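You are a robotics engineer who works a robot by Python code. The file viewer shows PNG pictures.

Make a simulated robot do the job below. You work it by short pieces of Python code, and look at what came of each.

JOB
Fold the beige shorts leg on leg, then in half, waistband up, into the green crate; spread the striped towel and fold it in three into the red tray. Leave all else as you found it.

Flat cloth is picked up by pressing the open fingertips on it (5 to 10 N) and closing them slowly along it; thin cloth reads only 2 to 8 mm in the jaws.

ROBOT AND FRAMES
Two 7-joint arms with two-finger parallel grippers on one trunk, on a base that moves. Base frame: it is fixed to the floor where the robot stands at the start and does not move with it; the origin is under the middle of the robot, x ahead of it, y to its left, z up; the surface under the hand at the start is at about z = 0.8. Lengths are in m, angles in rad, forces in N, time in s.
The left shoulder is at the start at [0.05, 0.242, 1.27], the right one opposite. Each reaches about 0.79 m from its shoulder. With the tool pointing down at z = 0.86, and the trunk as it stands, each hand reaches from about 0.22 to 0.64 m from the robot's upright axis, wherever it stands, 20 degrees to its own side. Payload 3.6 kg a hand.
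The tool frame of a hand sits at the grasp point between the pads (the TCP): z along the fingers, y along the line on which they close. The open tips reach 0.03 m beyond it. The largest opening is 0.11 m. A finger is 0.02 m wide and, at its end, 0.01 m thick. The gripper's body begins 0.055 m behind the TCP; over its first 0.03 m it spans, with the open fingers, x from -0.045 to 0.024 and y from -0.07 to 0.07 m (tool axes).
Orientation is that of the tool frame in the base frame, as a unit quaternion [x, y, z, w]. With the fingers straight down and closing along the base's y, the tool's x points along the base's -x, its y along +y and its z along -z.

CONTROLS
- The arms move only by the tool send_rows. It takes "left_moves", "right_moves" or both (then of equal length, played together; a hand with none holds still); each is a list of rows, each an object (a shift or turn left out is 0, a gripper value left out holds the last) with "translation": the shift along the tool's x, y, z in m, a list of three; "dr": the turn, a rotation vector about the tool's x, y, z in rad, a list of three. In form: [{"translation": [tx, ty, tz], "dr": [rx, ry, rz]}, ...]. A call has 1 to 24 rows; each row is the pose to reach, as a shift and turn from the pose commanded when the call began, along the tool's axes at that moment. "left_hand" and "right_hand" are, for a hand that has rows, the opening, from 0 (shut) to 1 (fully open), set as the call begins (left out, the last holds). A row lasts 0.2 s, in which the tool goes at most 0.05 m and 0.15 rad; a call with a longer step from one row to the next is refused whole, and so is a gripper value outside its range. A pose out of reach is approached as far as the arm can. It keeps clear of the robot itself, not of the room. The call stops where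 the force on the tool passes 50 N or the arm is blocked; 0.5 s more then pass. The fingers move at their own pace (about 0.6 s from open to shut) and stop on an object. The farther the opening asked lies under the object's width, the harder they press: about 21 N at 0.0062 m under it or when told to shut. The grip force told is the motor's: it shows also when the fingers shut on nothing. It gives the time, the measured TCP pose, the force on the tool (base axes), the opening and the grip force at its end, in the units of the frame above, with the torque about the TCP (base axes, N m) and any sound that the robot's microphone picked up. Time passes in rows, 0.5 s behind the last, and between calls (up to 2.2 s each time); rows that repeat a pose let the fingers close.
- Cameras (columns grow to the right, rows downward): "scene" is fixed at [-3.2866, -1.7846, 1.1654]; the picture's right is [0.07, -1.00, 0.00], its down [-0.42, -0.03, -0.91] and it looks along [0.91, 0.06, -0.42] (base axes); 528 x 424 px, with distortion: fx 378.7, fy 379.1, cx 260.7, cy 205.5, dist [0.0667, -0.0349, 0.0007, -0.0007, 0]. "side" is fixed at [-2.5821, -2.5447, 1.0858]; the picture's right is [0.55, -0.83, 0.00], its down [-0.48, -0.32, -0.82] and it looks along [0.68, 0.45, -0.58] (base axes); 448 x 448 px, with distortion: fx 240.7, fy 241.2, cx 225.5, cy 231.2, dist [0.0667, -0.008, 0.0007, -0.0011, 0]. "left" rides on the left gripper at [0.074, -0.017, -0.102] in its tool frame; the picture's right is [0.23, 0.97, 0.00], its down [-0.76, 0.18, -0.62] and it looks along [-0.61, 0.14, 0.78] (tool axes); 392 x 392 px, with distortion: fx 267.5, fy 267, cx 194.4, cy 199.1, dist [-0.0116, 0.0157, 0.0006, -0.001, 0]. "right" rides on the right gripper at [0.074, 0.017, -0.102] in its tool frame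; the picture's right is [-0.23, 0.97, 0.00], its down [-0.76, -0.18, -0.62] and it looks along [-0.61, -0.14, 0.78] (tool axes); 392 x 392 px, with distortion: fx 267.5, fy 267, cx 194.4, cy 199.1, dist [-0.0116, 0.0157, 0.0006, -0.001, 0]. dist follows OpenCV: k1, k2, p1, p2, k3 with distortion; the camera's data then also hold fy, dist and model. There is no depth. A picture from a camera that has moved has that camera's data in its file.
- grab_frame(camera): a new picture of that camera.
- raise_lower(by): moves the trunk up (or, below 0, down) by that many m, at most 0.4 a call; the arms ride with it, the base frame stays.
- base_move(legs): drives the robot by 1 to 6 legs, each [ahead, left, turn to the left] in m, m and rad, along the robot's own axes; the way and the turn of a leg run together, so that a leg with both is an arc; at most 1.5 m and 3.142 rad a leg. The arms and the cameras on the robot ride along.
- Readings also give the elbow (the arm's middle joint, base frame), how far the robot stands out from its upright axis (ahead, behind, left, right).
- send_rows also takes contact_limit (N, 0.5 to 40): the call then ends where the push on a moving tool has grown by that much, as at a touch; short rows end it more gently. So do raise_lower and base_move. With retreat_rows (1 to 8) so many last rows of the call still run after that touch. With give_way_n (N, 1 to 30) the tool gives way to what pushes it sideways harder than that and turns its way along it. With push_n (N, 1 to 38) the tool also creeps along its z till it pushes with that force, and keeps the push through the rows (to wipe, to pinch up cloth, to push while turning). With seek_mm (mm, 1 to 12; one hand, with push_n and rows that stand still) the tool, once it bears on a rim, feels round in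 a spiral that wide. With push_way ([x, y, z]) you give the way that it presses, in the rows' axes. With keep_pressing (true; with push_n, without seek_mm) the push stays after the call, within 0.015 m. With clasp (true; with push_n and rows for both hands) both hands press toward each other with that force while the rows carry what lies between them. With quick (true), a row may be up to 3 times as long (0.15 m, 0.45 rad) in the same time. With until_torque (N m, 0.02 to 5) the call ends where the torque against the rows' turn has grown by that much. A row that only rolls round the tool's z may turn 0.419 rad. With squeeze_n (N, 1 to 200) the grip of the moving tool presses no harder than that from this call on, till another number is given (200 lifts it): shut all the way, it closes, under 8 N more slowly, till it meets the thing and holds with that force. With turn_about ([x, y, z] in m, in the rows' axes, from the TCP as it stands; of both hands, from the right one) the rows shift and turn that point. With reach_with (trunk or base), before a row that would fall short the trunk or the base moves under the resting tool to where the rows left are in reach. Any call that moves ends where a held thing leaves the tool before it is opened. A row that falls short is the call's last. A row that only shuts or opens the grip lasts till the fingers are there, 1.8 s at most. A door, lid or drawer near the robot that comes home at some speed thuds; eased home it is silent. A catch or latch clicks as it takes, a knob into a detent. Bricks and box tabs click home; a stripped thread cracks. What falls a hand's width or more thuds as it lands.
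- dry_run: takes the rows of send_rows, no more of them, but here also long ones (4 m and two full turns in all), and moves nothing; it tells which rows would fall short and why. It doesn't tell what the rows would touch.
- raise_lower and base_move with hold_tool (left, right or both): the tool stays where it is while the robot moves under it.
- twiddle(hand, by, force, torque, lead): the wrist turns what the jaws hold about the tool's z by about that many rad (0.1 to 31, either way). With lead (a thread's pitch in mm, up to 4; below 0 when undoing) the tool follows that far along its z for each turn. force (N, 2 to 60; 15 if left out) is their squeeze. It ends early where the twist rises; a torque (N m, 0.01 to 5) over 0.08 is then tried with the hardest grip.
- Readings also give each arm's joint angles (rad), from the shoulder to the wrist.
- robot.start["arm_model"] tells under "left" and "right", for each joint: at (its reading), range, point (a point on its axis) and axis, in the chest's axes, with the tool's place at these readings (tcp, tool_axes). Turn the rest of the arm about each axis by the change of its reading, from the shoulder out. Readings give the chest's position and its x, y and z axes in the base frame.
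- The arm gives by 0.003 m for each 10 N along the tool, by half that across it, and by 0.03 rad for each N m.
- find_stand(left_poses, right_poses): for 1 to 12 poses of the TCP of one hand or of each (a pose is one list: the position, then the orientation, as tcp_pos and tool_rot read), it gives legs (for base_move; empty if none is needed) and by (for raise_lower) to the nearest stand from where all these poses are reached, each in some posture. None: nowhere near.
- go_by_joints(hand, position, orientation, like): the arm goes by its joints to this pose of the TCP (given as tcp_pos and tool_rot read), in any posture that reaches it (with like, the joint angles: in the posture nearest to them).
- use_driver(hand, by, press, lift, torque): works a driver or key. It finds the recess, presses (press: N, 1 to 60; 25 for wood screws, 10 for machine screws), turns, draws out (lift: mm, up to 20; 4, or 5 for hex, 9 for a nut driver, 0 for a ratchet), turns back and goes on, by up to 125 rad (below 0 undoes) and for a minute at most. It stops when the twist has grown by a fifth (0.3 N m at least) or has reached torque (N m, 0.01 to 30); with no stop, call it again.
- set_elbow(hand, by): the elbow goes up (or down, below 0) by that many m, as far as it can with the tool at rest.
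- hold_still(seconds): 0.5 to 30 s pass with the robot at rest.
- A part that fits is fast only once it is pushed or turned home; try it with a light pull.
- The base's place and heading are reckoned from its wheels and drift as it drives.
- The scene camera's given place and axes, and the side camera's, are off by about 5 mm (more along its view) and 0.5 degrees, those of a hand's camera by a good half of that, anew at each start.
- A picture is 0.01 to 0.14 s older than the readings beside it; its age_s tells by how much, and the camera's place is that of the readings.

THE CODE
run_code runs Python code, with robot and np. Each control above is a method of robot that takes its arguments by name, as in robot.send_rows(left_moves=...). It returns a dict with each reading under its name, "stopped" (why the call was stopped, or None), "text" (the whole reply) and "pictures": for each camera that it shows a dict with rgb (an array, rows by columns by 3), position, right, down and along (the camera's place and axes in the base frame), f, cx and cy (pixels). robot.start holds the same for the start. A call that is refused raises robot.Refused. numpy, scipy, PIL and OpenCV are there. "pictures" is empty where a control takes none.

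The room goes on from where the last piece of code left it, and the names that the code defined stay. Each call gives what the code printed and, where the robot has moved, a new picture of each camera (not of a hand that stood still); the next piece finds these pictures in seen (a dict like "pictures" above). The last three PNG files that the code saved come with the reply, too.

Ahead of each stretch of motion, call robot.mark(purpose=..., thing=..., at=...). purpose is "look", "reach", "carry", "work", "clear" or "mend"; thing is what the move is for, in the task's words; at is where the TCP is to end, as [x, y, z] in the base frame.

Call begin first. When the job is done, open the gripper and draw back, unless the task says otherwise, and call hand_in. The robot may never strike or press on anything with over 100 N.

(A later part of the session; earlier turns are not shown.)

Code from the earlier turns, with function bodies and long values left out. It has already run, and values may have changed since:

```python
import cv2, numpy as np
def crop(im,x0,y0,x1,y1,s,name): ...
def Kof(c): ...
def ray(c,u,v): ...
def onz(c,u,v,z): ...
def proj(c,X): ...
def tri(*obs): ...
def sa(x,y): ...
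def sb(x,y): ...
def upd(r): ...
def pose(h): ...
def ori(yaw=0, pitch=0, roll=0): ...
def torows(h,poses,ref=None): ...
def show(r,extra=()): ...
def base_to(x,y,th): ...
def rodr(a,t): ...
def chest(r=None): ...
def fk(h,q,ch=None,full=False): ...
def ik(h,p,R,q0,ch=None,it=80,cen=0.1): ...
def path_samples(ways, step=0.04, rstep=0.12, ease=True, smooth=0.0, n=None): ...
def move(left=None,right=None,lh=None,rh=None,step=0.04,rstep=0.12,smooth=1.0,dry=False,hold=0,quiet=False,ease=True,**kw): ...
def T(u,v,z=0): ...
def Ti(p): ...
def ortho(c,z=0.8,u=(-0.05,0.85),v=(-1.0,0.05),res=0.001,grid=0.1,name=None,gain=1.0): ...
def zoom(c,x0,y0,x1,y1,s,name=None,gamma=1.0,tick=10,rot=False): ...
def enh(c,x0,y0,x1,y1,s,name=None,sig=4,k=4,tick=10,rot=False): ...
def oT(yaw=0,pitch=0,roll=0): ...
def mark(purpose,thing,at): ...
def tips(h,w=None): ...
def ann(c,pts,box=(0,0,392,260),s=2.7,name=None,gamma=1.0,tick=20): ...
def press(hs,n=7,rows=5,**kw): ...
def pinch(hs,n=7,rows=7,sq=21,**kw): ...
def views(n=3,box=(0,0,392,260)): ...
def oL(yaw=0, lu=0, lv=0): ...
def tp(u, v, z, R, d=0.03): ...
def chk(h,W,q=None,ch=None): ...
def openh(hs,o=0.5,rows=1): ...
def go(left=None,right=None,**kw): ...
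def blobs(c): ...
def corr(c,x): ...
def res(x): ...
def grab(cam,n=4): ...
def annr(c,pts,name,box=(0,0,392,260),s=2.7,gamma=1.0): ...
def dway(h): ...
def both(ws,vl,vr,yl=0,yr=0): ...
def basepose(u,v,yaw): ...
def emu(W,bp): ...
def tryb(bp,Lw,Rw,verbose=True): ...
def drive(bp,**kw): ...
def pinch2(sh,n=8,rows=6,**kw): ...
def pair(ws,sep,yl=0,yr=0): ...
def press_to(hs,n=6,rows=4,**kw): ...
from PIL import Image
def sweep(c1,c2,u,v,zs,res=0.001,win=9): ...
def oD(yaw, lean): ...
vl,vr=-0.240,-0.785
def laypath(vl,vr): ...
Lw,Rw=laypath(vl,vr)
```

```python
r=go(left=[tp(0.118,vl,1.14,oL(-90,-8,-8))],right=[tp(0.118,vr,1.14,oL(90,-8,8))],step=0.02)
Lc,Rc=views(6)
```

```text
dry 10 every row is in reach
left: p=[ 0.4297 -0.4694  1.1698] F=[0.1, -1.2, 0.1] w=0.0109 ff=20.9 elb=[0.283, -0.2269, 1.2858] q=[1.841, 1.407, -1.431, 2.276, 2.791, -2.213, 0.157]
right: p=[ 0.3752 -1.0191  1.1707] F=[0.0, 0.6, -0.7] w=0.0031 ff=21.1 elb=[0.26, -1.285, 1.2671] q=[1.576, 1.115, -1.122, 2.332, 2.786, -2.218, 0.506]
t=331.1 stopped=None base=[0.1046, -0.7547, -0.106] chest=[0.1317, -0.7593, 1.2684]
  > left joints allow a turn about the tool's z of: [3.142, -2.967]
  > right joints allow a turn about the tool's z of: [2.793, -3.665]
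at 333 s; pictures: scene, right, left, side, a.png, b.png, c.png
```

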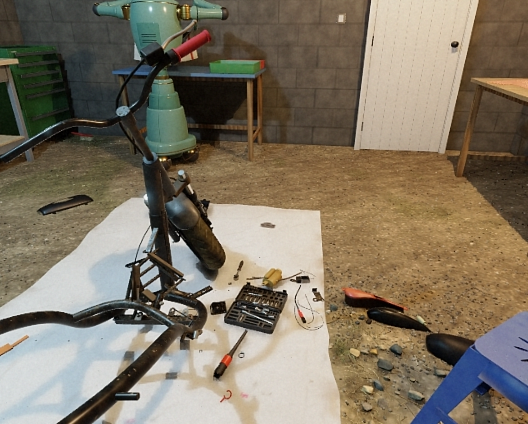

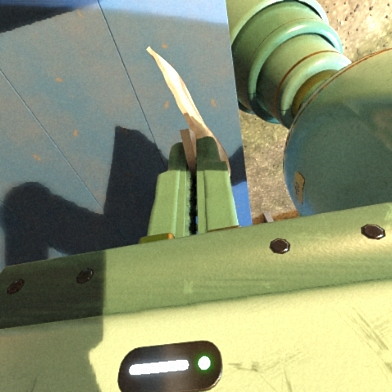

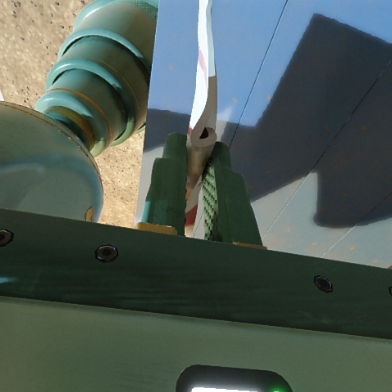

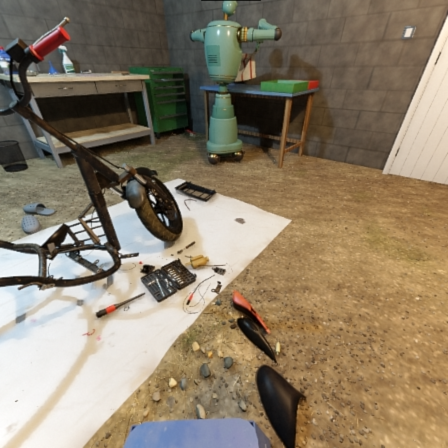

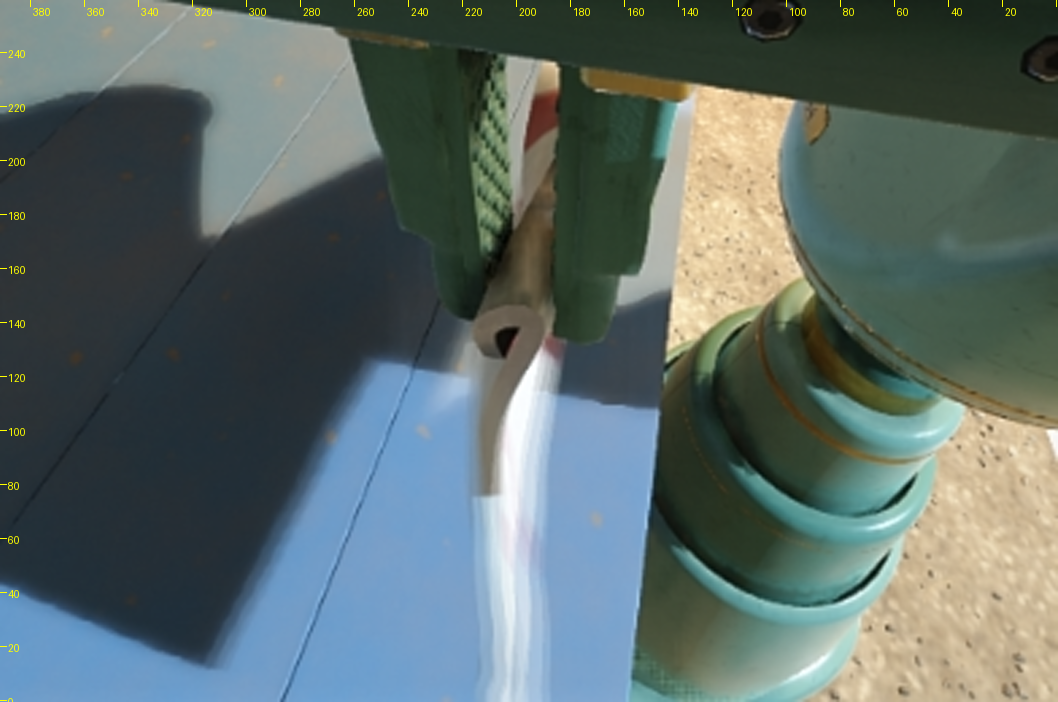

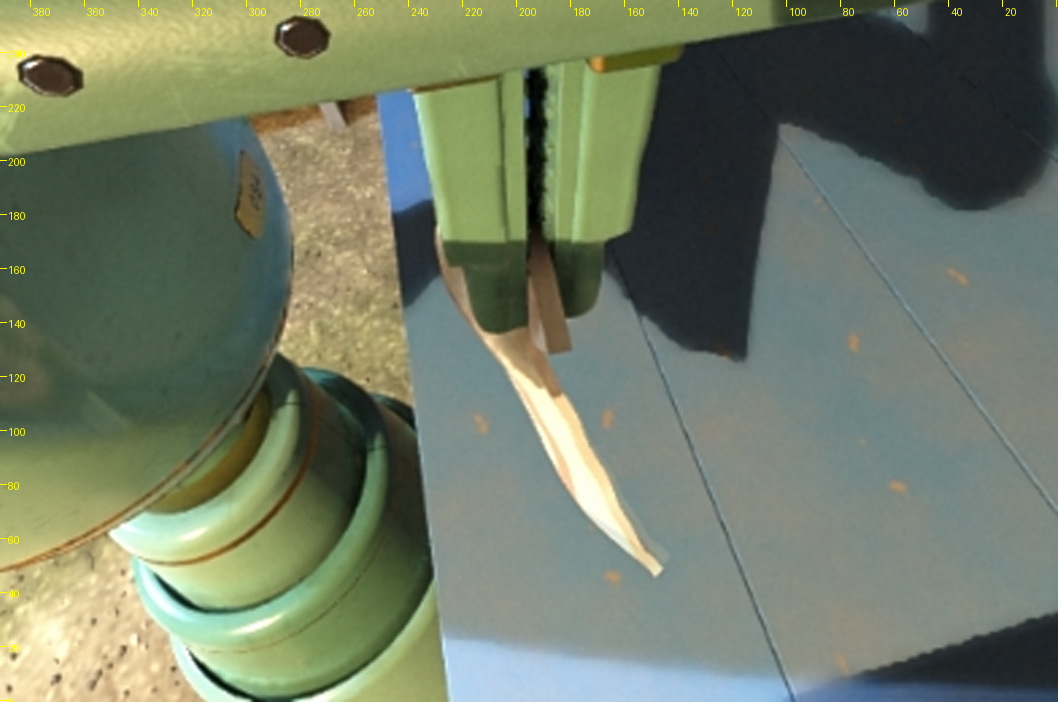

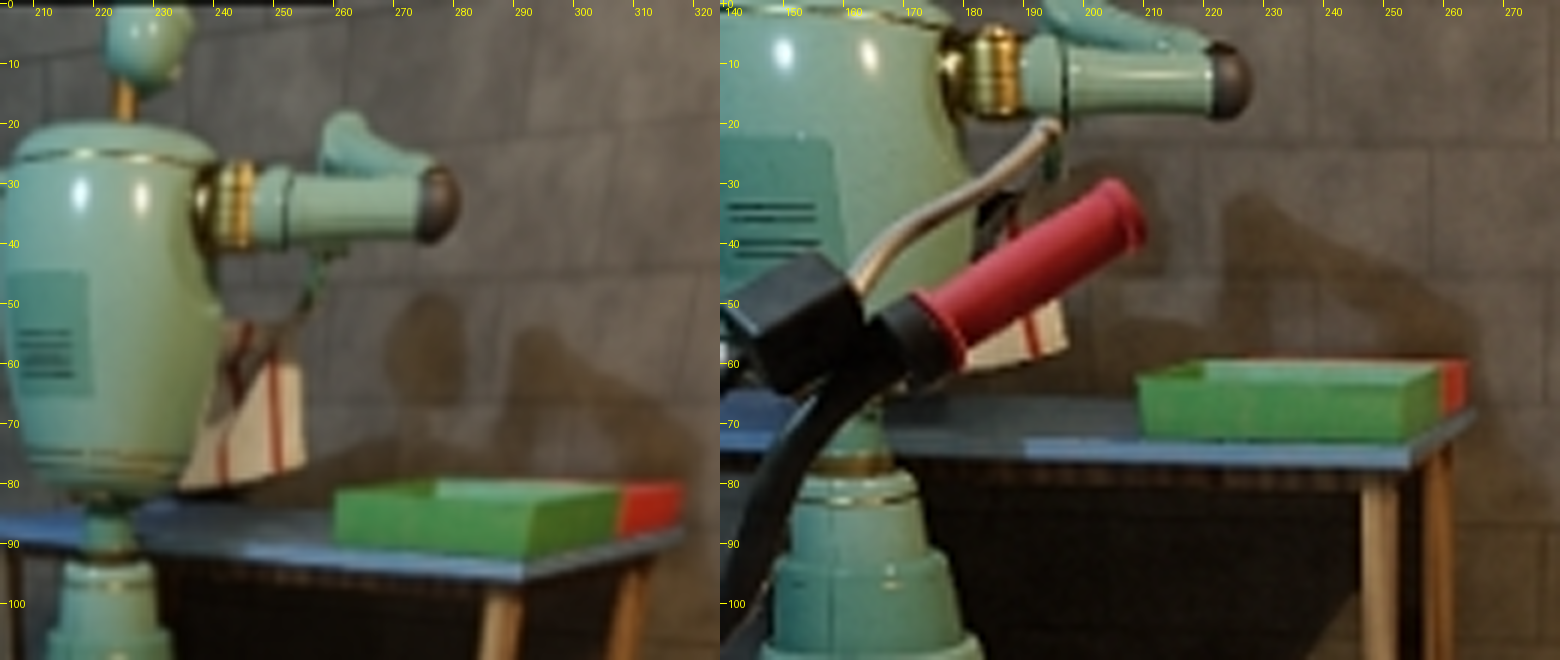

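```python
ws=[(0.118,1.075,-7,90),(0.21,0.985,2,100),(0.315,0.89,14,112),(0.405,0.813,24,120)]
Lw=[tp(u,vl,z,oL(-90,l,-8)) for u,z,l,y in ws];Rw=[tp(u,vr,z,oL(y,l,8)) for u,z,l,y in ws]
mark('work','striped towel',(Lw[-1][0]+Rw[-1][0])/2)
r=go(left=Lw,right=Rw,step=0.022)
Lc,Rc=views(4,box=(0,0,392,260))
```

```text
dry 22 every row is in reach
left: p=[ 0.6986 -0.4955  0.8397] F=[-0.1, -0.5, 0.3] w=0.0101 ff=20.6 elb=[0.398, -0.3389, 1.1441] q=[1.103, 0.799, -1.522, 1.253, 1.391, -0.81, -0.78]
right: p=[ 0.644  -1.0463  0.8393] F=[-0.2, 0.2, 0.2] w=0.0031 ff=21.0 elb=[0.3001, -1.1679, 1.0668] q=[0.78, 0.571, -0.946, 1.311, 1.093, -1.192, -1.18]
t=338.1 stopped=None base=[0.1046, -0.7547, -0.106] chest=[0.1318, -0.759, 1.2687]
  > left joints allow a turn about the tool's z of: [2.269, -3.84]
  > right joints allow a turn about the tool's z of: [4.887, -1.92]
at 338 s; pictures: scene, right, left, side, a.png, b.png, c.png
```

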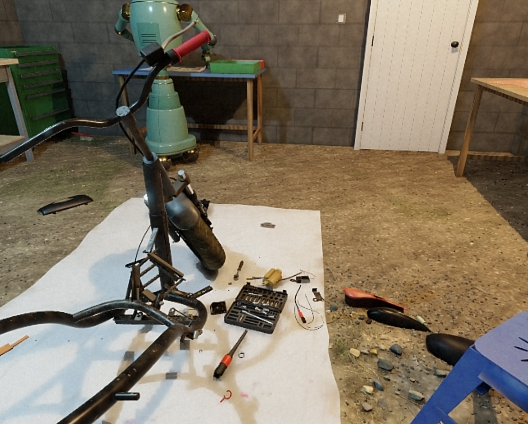

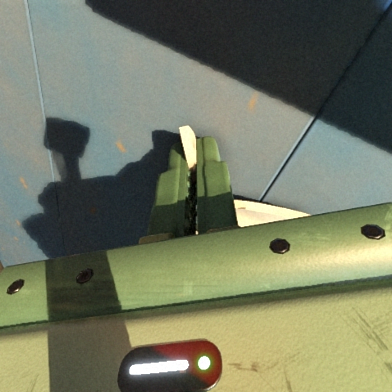

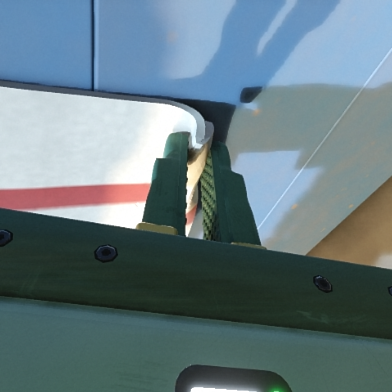

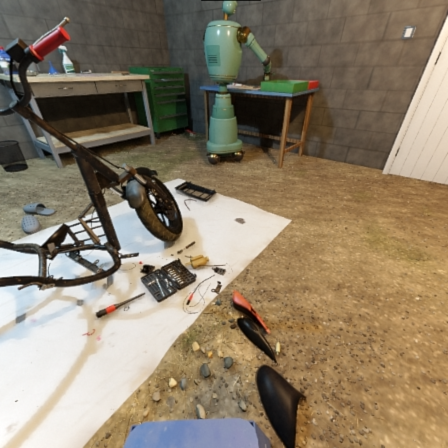

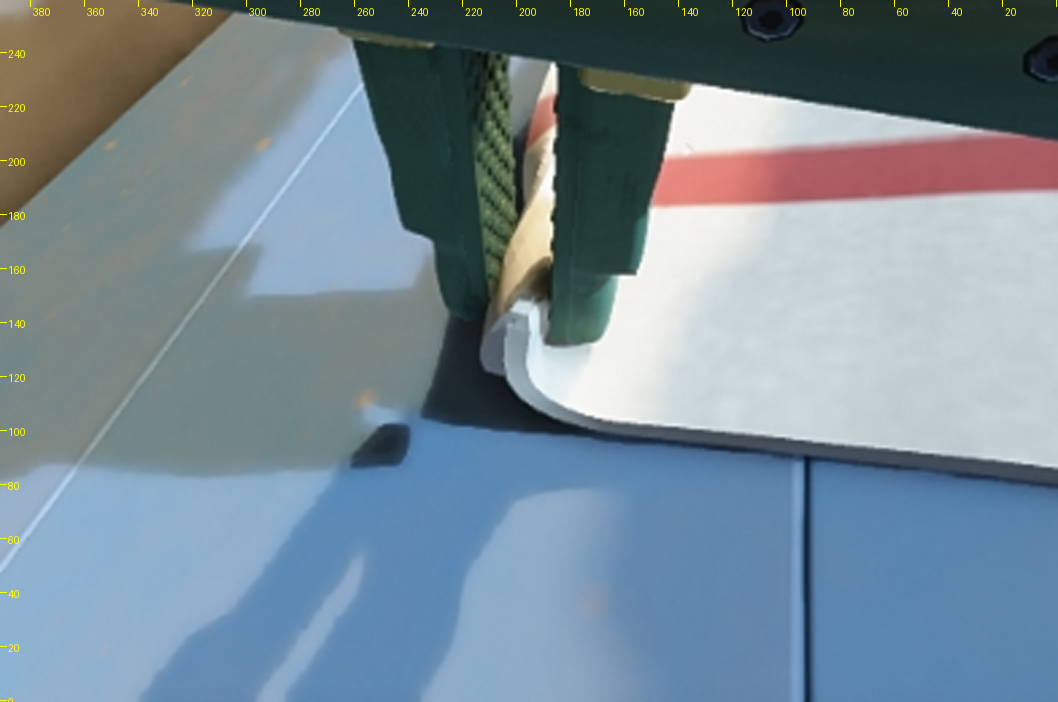

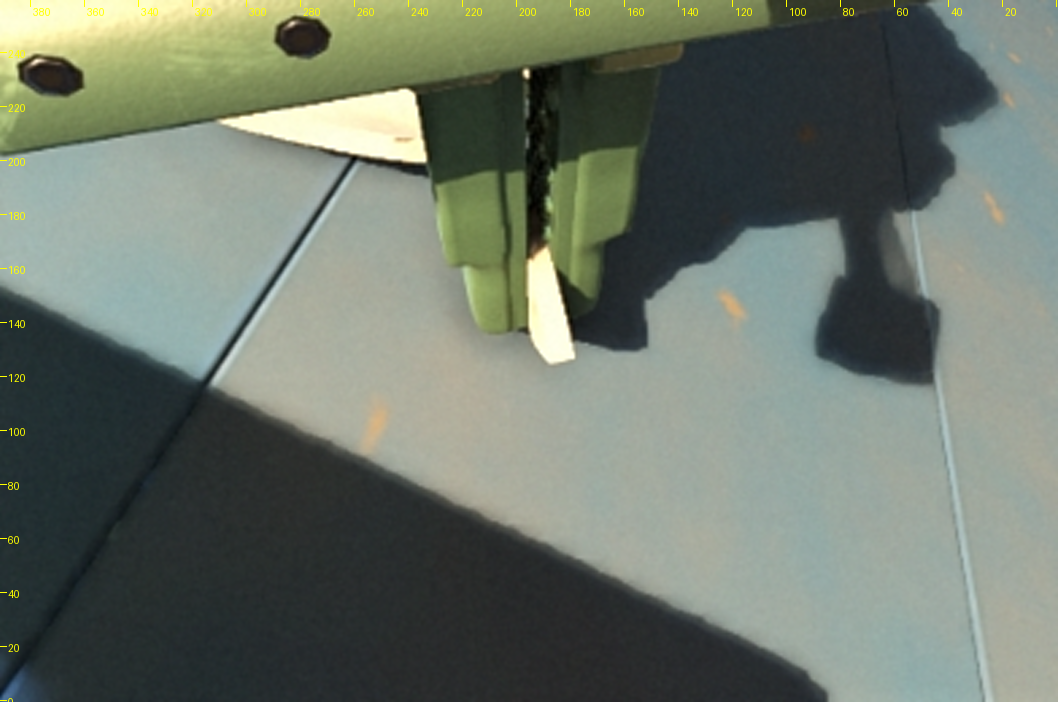

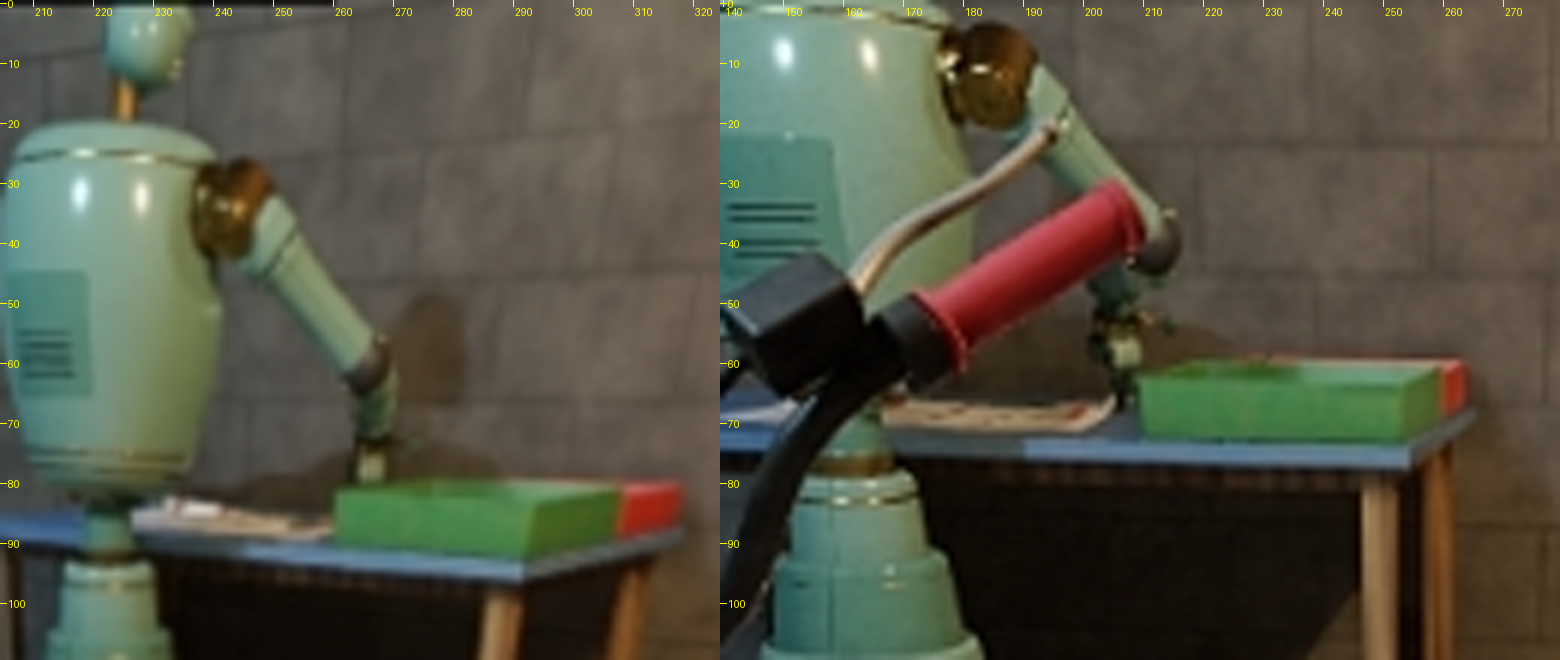

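```python
Lw=[tp(0.41,vl,0.826,oL(-90,24,-8)),tp(0.405,vl,0.885,oL(-88,20,-6)),(T(0.28,-0.30,1.06),oL(-50,5)),(T(0.16,-0.35,1.17),oL(-13,-6))]
Rw=[tp(0.41,vr,0.826,oL(120,24,8)),tp(0.405,vr,0.885,oL(112,20,6)),(T(0.28,-0.73,1.06),oL(62,5)),(T(0.16,-0.67,1.17),oL(13,-6))]
mark('clear','striped towel',(Lw[-1][0]+Rw[-1][0])/2)
move(left=Lw,right=Rw,dry=True)
r=move(left=Lw[:1],right=Rw[:1],lh=0.55,rh=0.4,hold=1,quiet=True)
r=go(left=Lw[1:],right=Rw[1:],lh=1.0,rh=1.0)
def both(u=(0.05,0.5),v=(-0.9,-0.1),z=0.803,res=0.0006,n=6,name='a.png',grid=0.05):
    Lc=grab('left',n);Rc=grab('right',n)
    a=ortho(Lc,z=z,u=u,v=v,res=res,grid=grid);b=ortho(Rc,z=z,u=u,v=v,res=res,grid=grid)
    a.save('a.png');b.save('b.png');return Lc,Rc
Lc,Rc=both()
```

```text
dry 18 every row is in reach
dry 18 every row is in reach
left: p=[ 0.4569 -0.5871  1.1698] F=[0.1, 0.0, 0.5] w=0.11 ff=0.1 elb=[0.3899, -0.3128, 1.3619] q=[2.149, 0.906, -1.799, 2.211, 2.616, -1.897, 1.646]
right: p=[ 0.4245 -0.9057  1.1706] F=[0.1, -0.3, -0.2] w=0.1095 ff=0.0 elb=[0.3729, -1.1869, 1.3252] q=[1.862, 0.627, -1.47, 2.126, 2.627, -2.054, 1.997]
t=343.9 stopped=None base=[0.1046, -0.7547, -0.106] chest=[0.132, -0.7592, 1.2679]
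  > left joints allow a turn about the tool's z of: [5.061, -1.92]
  > right joints allow a turn about the tool's z of: [1.92, -5.411]
at 344 s; pictures: scene, right, left, side, a.png, b.png
```

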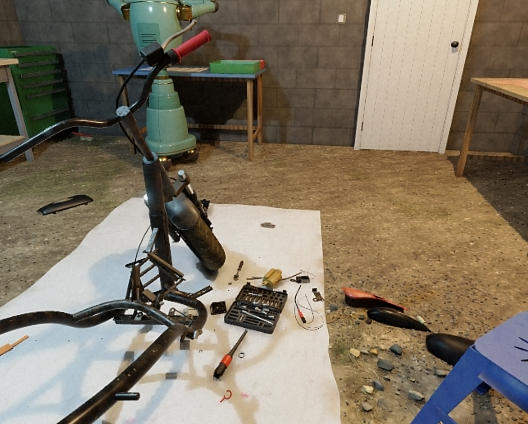

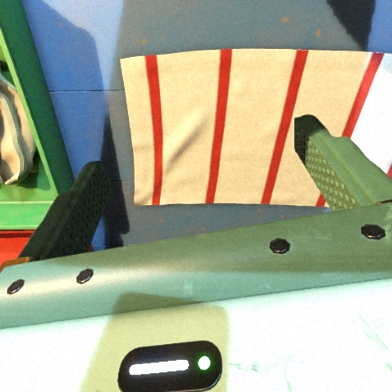

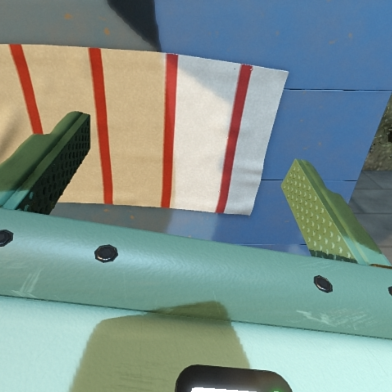

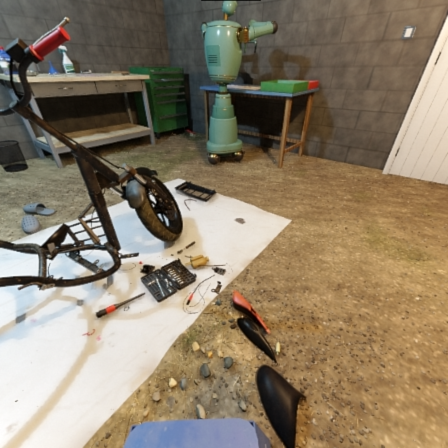

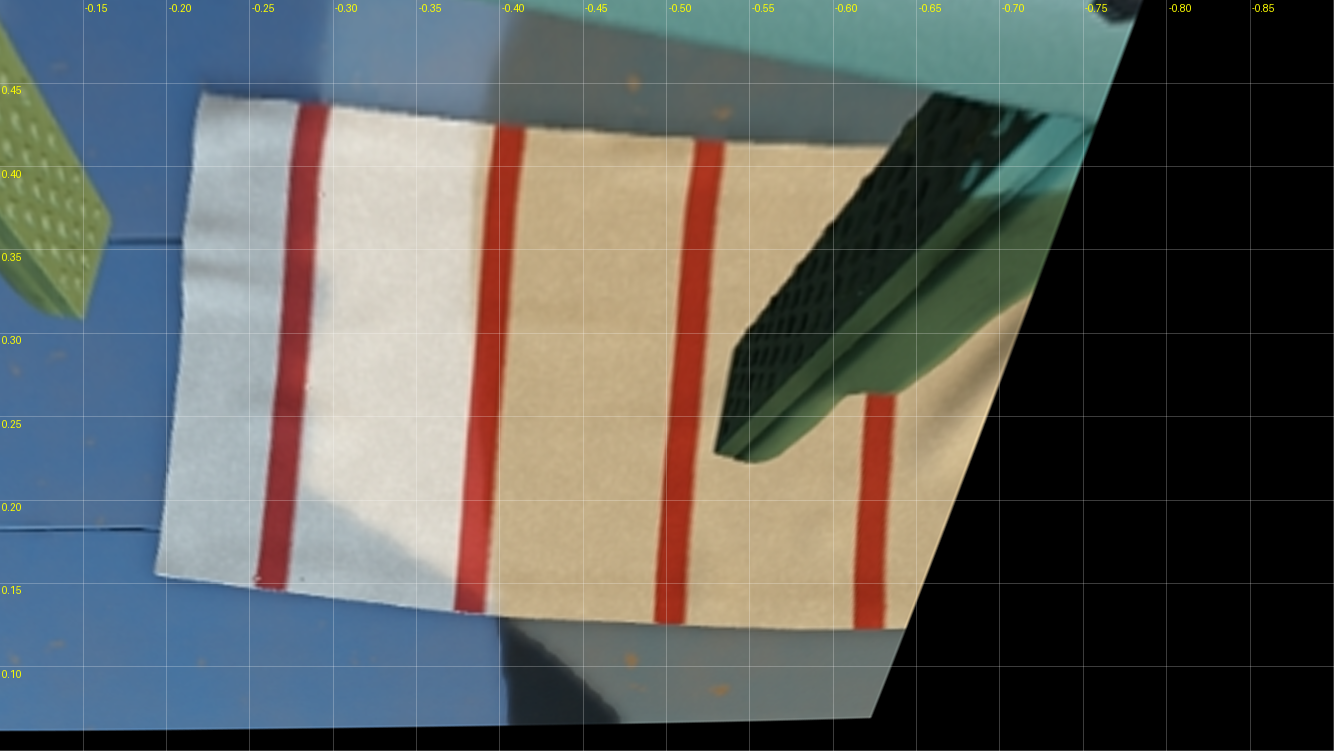

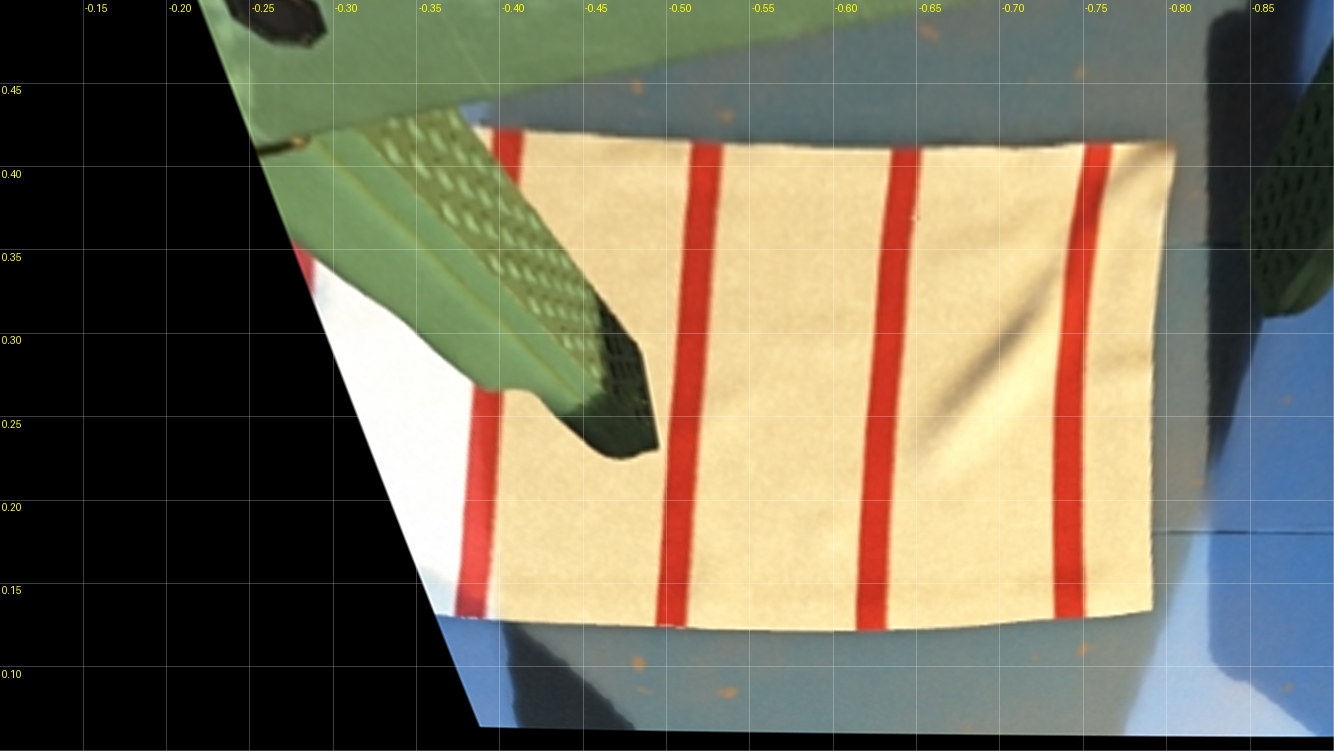

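```python
SPREAD_L,SPREAD_R=Lc,Rc
B1=basepose(-0.175,-0.345,28);B2=basepose(-0.193,-0.525,28)
yw=-5
def two(n,f,z,lv=0,yw=-5,lu=0): return tp(n[0],n[1],z,oL(yw,0,lv)),tp(f[0],f[1],z,oL(yw,lu,lv))
n0=np.array([0.185,-0.211]);f0=np.array([0.414,-0.233])
P=[two(n0,f0,0.88),two(n0,f0,0.802),two(n0+[-0.007,-0.095],f0+[-0.007,-0.095],0.905)]
tryb(B1,[p[0] for p in P],[p[1] for p in P])
for p in P: chk('left',emu([p[0]],B1));chk('right',emu([p[1]],B1))
n1=np.array([0.152,-0.547]);f1=np.array([0.381,-0.564])
Q=[two(n1+[0.007,0.06],f1+[0.007,0.06],0.905),two(n1,f1,0.82,lv=12)]
tryb(B2,[p[0] for p in P[:0]+Q],[p[1] for p in Q])
```

```text
dry 16 every row is in reach
left [ 0.156 -0.686  0.935] [ 1.28 -0.18 -1.66  1.45  1.78 -1.83  1.65] err 0.0 mg 0.22 [ 0.15 -0.4   1.15]
right [ 0.347 -0.814  0.935] [ 1.26  0.7  -1.4   1.41  1.82 -1.73  1.81] err 0.0 mg 1.05 [ 0.11 -0.98  1.17]
left [ 0.207 -0.606  0.91 ] [ 1.25  0.06 -1.64  1.53  1.72 -1.77  1.47] err 0.0 mg 0.46 [ 0.16 -0.32  1.14]
right [ 0.398 -0.734  0.91 ] [ 1.23  0.35 -1.31  1.    1.71 -1.73  1.74] err 0.0 mg 0.75 [ 0.15 -0.88  1.15]
left [ 0.207 -0.606  0.832] [ 1.03  0.03 -1.58  1.34  1.48 -1.7   1.3 ] err 0.0 mg 0.43 [ 0.13 -0.33  1.08]
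right [ 0.398 -0.734  0.832] [ 1.11  0.22 -1.23  0.72  1.52 -1.55  1.51] err 0.0 mg 0.62 [ 0.14 -0.84  1.11]
left [ 0.156 -0.686  0.935] [ 1.28 -0.18 -1.66  1.45  1.78 -1.83  1.65] err 0.0 mg 0.22 [ 0.15 -0.4   1.15]
right [ 0.347 -0.814  0.935] [ 1.26  0.7  -1.4   1.41  1.82 -1.73  1.81] err 0.0 mg 1.05 [ 0.11 -0.98  1.17]
dry 14 left hand would fall short: row 13, 14 (row 13: joint 2 at its end (1 is at the shoulder); short by 0.013 m and 0.017 rad; no clear posture reaches the last pose from here; it does with the base -0.071 m ahead and -0.071 to the left; it does with the tool turned by [-0.209, 0.157, 0.0] rad about the base axes; with reach_with the robot looks for a place from which the rows are in reach)
left [ 0.117 -0.741  0.849] [ 0.86 -0.38 -1.58  0.96  1.36 -2.05  1.61] err 0.0871 mg 0.02 [ 0.07 -0.46  1.07]
right [ 0.31  -0.865  0.849] [ 0.92  0.88 -1.21  1.44  1.63 -1.32  1.45] err 0.0 mg 1.07 [ 0.04 -1.02  1.13]
at 344 s; pictures: scene, side
```

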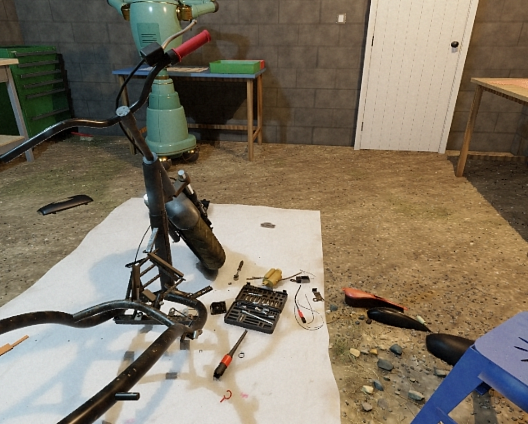

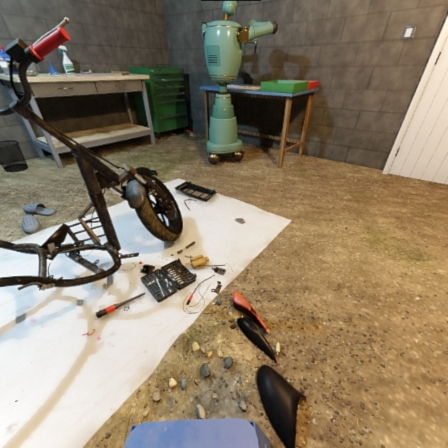

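```python
for by in (16,21):
    B1=basepose(-0.175,-0.335,by);B2=basepose(-0.198,-0.545,by)
    P=[two(n0,f0,0.88),two(n0,f0,0.802),two(n0+[-0.005,-0.075],f0+[-0.005,-0.075],0.892)]
    tryb(B1,[p[0] for p in P],[p[1] for p in P],False)
    chk('left',emu([p[0] for p in P],B1));chk('right',emu([p[1] for p in P],B1))
    Q=[two(n1+[0.005,0.05],f1+[0.005,0.05],0.892),two(n1,f1,0.82,lv=8)]
    tryb(B2,[p[0] for p in Q],[p[1] for p in Q])
```

```text
dry 16 right hand would fall short: row 12, 13 (row 12: the arm is stretched; short by 0.029 m and 0.0 rad; another posture of the arm reaches the last pose; with reach_with the robot looks for a place from which the rows are in reach)
left [ 0.207 -0.535  0.91 ] [ 1.28  0.28 -1.67  1.73  1.7  -1.72  1.65] err 0.0 mg 0.68 [ 0.16 -0.25  1.15]
left [ 0.207 -0.535  0.832] [ 1.    0.25 -1.54  1.55  1.46 -1.72  1.5 ] err 0.0 mg 0.65 [ 0.12 -0.26  1.08]
left [ 0.181 -0.606  0.922] [ 1.25  0.08 -1.63  1.64  1.73 -1.83  1.8 ] err 0.0 mg 0.48 [ 0.16 -0.32  1.14]
right [ 0.42  -0.621  0.91 ] [ 1.29 -0.1  -1.23  0.44  1.58 -1.67  1.4 ] err 0.0 mg 0.3 [ 0.16 -0.74  1.16]
right [ 0.42  -0.621  0.832] [ 1.12 -0.11 -1.02  0.44  1.23 -1.54  1.32] err 0.0245 mg 0.29 [ 0.14 -0.74  1.12]
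right [ 0.395 -0.691  0.922] [ 1.16  0.25 -1.13  1.01  1.61 -1.89  1.63] err 0.0 mg 0.65 [ 0.15 -0.85  1.13]
dry 13 every row is in reach
left [ 0.161 -0.657  0.85 ] [ 1.04 -0.19 -1.66  1.28  1.55 -1.92  1.78] err 0.0 mg 0.21 [ 0.12 -0.4   1.09]
right [ 0.376 -0.738  0.85 ] [ 1.05  0.42 -1.2   1.07  1.58 -1.52  1.39] err 0.0 mg 0.82 [ 0.12 -0.9   1.11]
dry 15 every row is in reach
left [ 0.207 -0.568  0.91 ] [ 1.27  0.18 -1.66  1.64  1.71 -1.74  1.58] err 0.0 mg 0.58 [ 0.16 -0.29  1.15]
left [ 0.207 -0.568  0.832] [ 1.    0.15 -1.54  1.46  1.46 -1.73  1.42] err 0.0 mg 0.55 [ 0.12 -0.3   1.08]
left [ 0.175 -0.636  0.922] [ 1.23 -0.02 -1.62  1.56  1.73 -1.85  1.73] err 0.0 mg 0.38 [ 0.16 -0.35  1.14]
right [ 0.412 -0.672  0.91 ] [ 1.25  0.14 -1.27  0.77  1.65 -1.73  1.59] err 0.0 mg 0.54 [ 0.16 -0.81  1.15]
right [ 0.412 -0.672  0.832] [ 1.19 -0.12 -1.12  0.19  1.4  -1.43  1.19] err 0.0017 mg 0.16 [ 0.15 -0.73  1.14]
right [ 0.38  -0.74   0.922] [ 0.81  2.55  0.91  0.05  2.53 -2.61 -1.97] err 1.3126 mg 0.02 [-0.29 -0.95  1.48]
dry 13 every row is in reach
left [ 0.15  -0.686  0.85 ] [ 1.   -0.28 -1.63  1.18  1.51 -1.93  1.69] err 0.0 mg 0.12 [ 0.1  -0.43  1.09]
right [ 0.357 -0.785  0.85 ] [ 1.01  0.57 -1.22  1.21  1.6  -1.49  1.46] err 0.0 mg 0.98 [ 0.1  -0.94  1.11]
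at 344 s; pictures: scene, side
```

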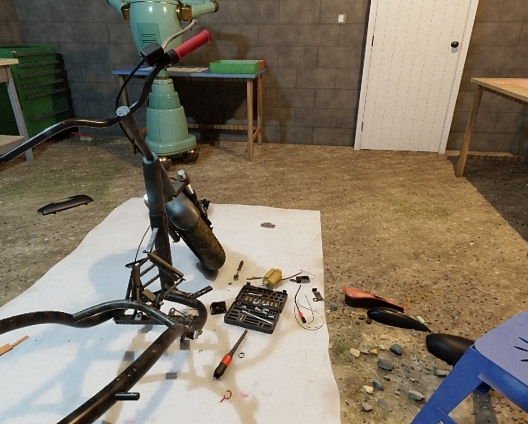

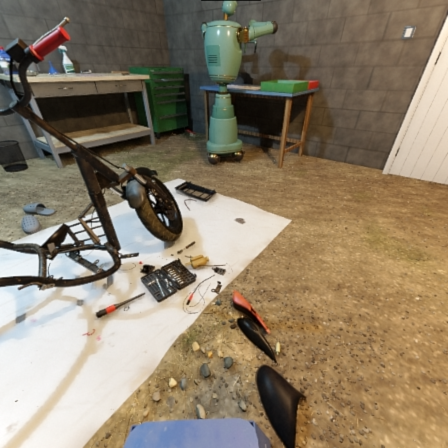

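```python
B1=basepose(-0.175,-0.335,22)
P=two(n0,f0,0.875,lu=10)
mark('reach','striped towel',(two(n0,f0,0.802)[0][0]+two(n0,f0,0.802)[1][0])/2)
r=drive(B1)
r=go(left=[P[0]],right=[P[1]],lh=0.58,rh=0.58)
Lc=grab('left',5);Rc=grab('right',5)
def marks(h,tgt,w): return [tgt[0]+tgt[1].apply([0,s*w/2,0.03]) for s in (-1,1)]
G=two(n0,f0,0.802,lu=10)
annr(Lc,marks('left',G[0],0.064),'a.png');annr(Rc,marks('right',G[1],0.064),'b.png')
a=ortho(Lc,z=0.804,u=(0.1,0.3),v=(-0.32,-0.12),res=0.0003,grid=0.02);b=ortho(Rc,z=0.804,u=(0.32,0.52),v=(-0.32,-0.12),res=0.0003,grid=0.02)
w=Image.new('RGB',(a.width*2,a.height));w.paste(a,(0,0));w.paste(b,(a.width,0));w.save('c.png')
```

```text
left: p=[ 0.3838 -0.2452  1.1696] F=[-0.1, 0.2, 0.4] w=0.11 ff=0.1 elb=[0.2159, -0.02, 1.3621] q=[2.147, 0.906, -1.799, 2.21, 2.615, -1.897, 1.644]
right: p=[ 0.4764 -0.5522  1.171 ] F=[0.3, -0.3, -0.3] w=0.1095 ff=0.1 elb=[0.5368, -0.8321, 1.3249] q=[1.862, 0.627, -1.471, 2.124, 2.63, -2.058, 1.993]
t=346.0 stopped=None base=[0.1188, -0.5413, 0.292] chest=[0.1498, -0.529, 1.2679]
base in table [-0.1804 -0.3389] 22.430367617820036
dry 11 every row is in reach
left: p=[ 0.4951 -0.4523  0.9047] F=[0.1, 0.2, 0.2] w=0.0642 ff=0.1 elb=[0.3869, -0.2011, 1.189] q=[1.428, 0.106, -1.866, 1.599, 1.763, -1.508, 1.525]
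right: p=[ 0.7163 -0.4953  0.9048] F=[-0.2, -0.1, 0.1] w=0.064 ff=0.1 elb=[0.53, -0.73, 1.158] q=[1.283, 0.283, -1.497, 1.072, 1.56, -1.56, 1.784]
t=349.5 stopped=None base=[0.1189, -0.5418, 0.292] chest=[0.1498, -0.5313, 1.2689]
  > left joints allow a turn about the tool's z of: [4.538, -1.571]
  > right joints allow a turn about the tool's z of: [1.222, -4.712]
at 350 s; pictures: scene, right, left, side, a.png, b.png, c.png
```

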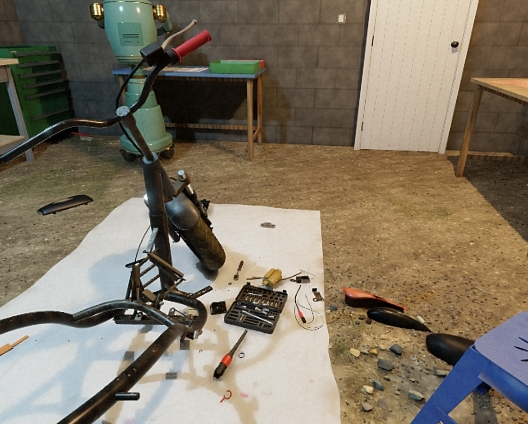

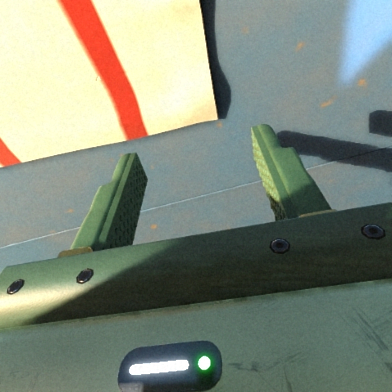

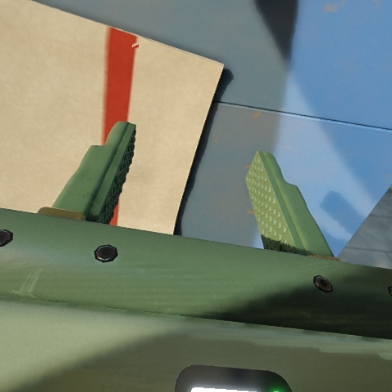

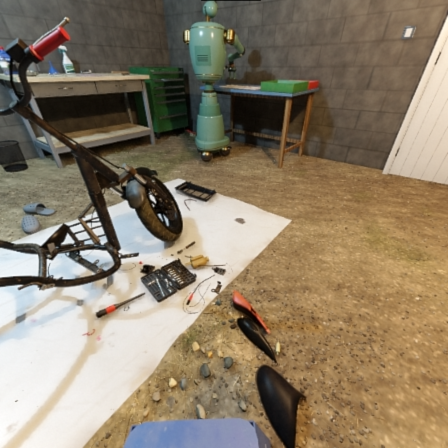

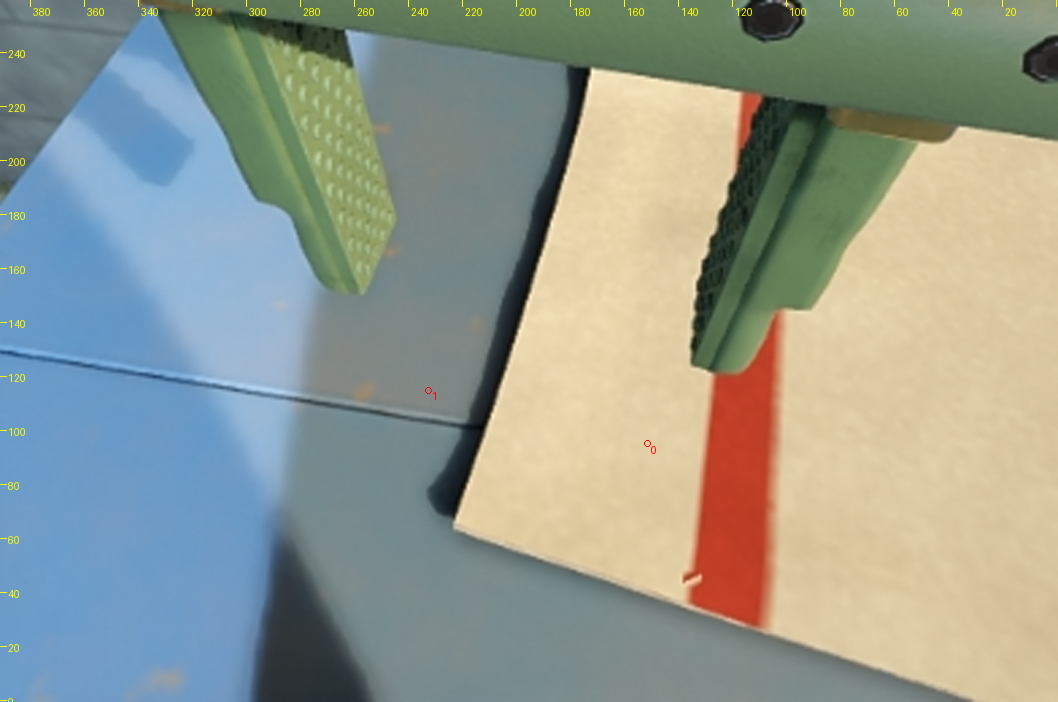

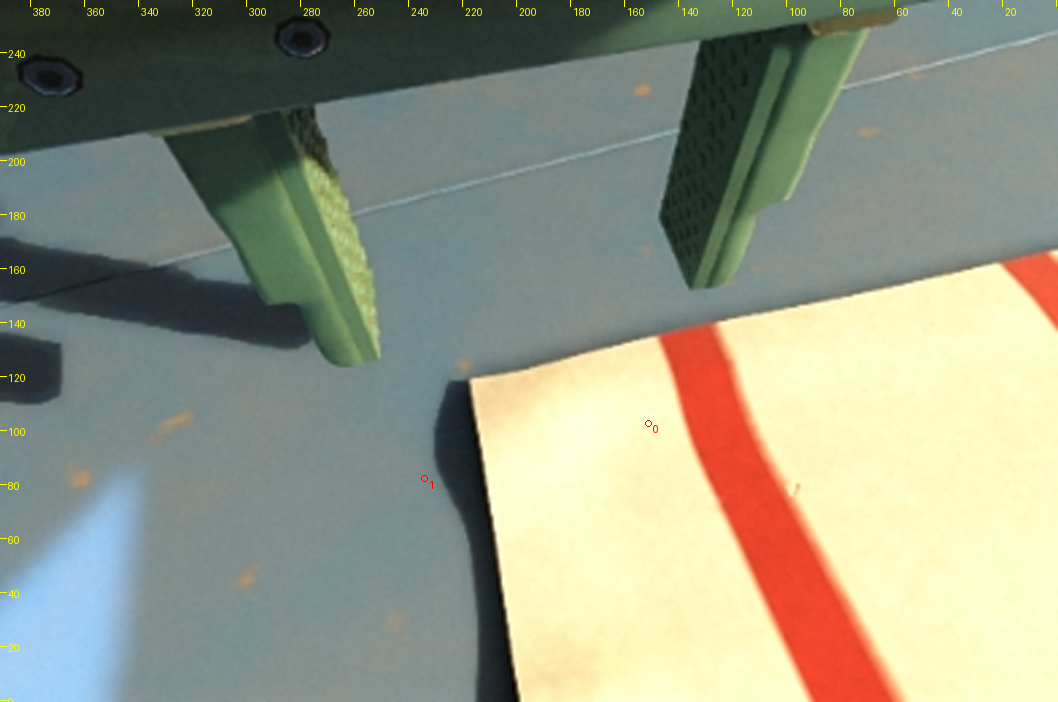

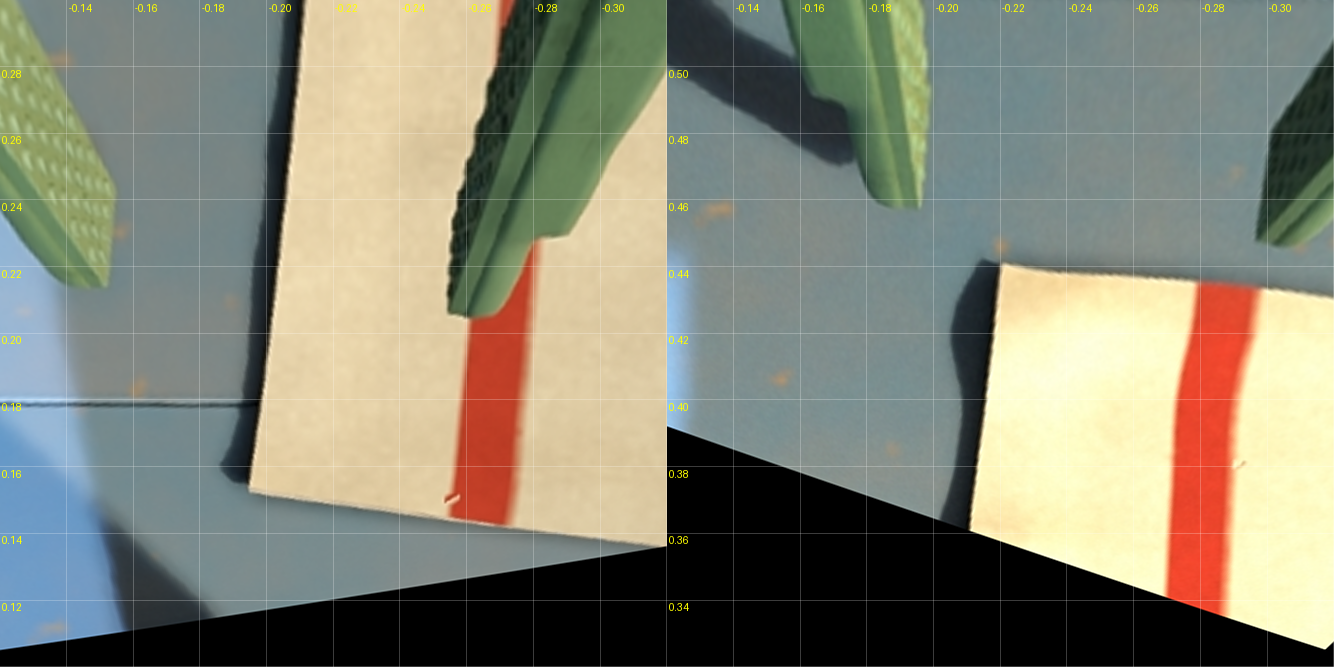

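```python
n0=np.array([0.179,-0.212]);f0=np.array([0.410,-0.231])
G=two(n0,f0,0.808,lu=10)
r=go(left=[G[0]],right=[G[1]],step=0.025,quiet=True)
r=press_to(['left','right'],n=7)
r=pinch2({'left':-0.026,'right':-0.026},n=7,rows=8)
Lc,Rc=views(3,box=(60,20,340,260))
print([Ti(tips(h).mean(0)) for h in ('left','right')])
```

```text
dry 4 every row is in reach
left: p=[ 0.4894 -0.4494  0.8317] F=[-0.7, 1.5, 5.7] w=0.064 ff=0.0 elb=[0.3731, -0.2128, 1.141] q=[1.269, 0.084, -1.911, 1.456, 1.595, -1.396, 1.426]
right: p=[ 0.7124 -0.4919  0.8349] F=[-0.4, -1.0, 5.6] w=0.0642 ff=0.7 elb=[0.511, -0.699, 1.1239] q=[1.171, 0.169, -1.503, 0.831, 1.442, -1.386, 1.641]
t=352.4 stopped=None base=[0.1189, -0.5418, 0.292] chest=[0.1485, -0.5312, 1.2692]
  > left joints allow a turn about the tool's z of: [4.363, -1.571]
  > right joints allow a turn about the tool's z of: [1.396, -4.538]
left: p=[ 0.485  -0.4741  0.8315] F=[0.2, 1.6, 6.0] w=0.0078 ff=5.6 elb=[0.3759, -0.2319, 1.137] q=[1.257, 0.021, -1.911, 1.428, 1.597, -1.412, 1.466]
right: p=[ 0.7085 -0.5158  0.835 ] F=[0.4, 1.7, 8.6] w=0.0062 ff=16.5 elb=[0.5149, -0.733, 1.1219] q=[1.157, 0.276, -1.503, 0.979, 1.422, -1.395, 1.688]
t=359.0 stopped=None base=[0.1189, -0.5418, 0.292] chest=[0.1485, -0.5309, 1.2692]
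  > left joints allow a turn about the tool's z of: [4.363, -1.745]
  > right joints allow a turn about the tool's z of: [1.396, -4.538]
[array([ 0.1775, -0.2357,  0.8015]), array([ 0.4092, -0.2549,  0.8055])]
at 359 s; pictures: scene, right, left, side, a.png, b.png, c.png
```

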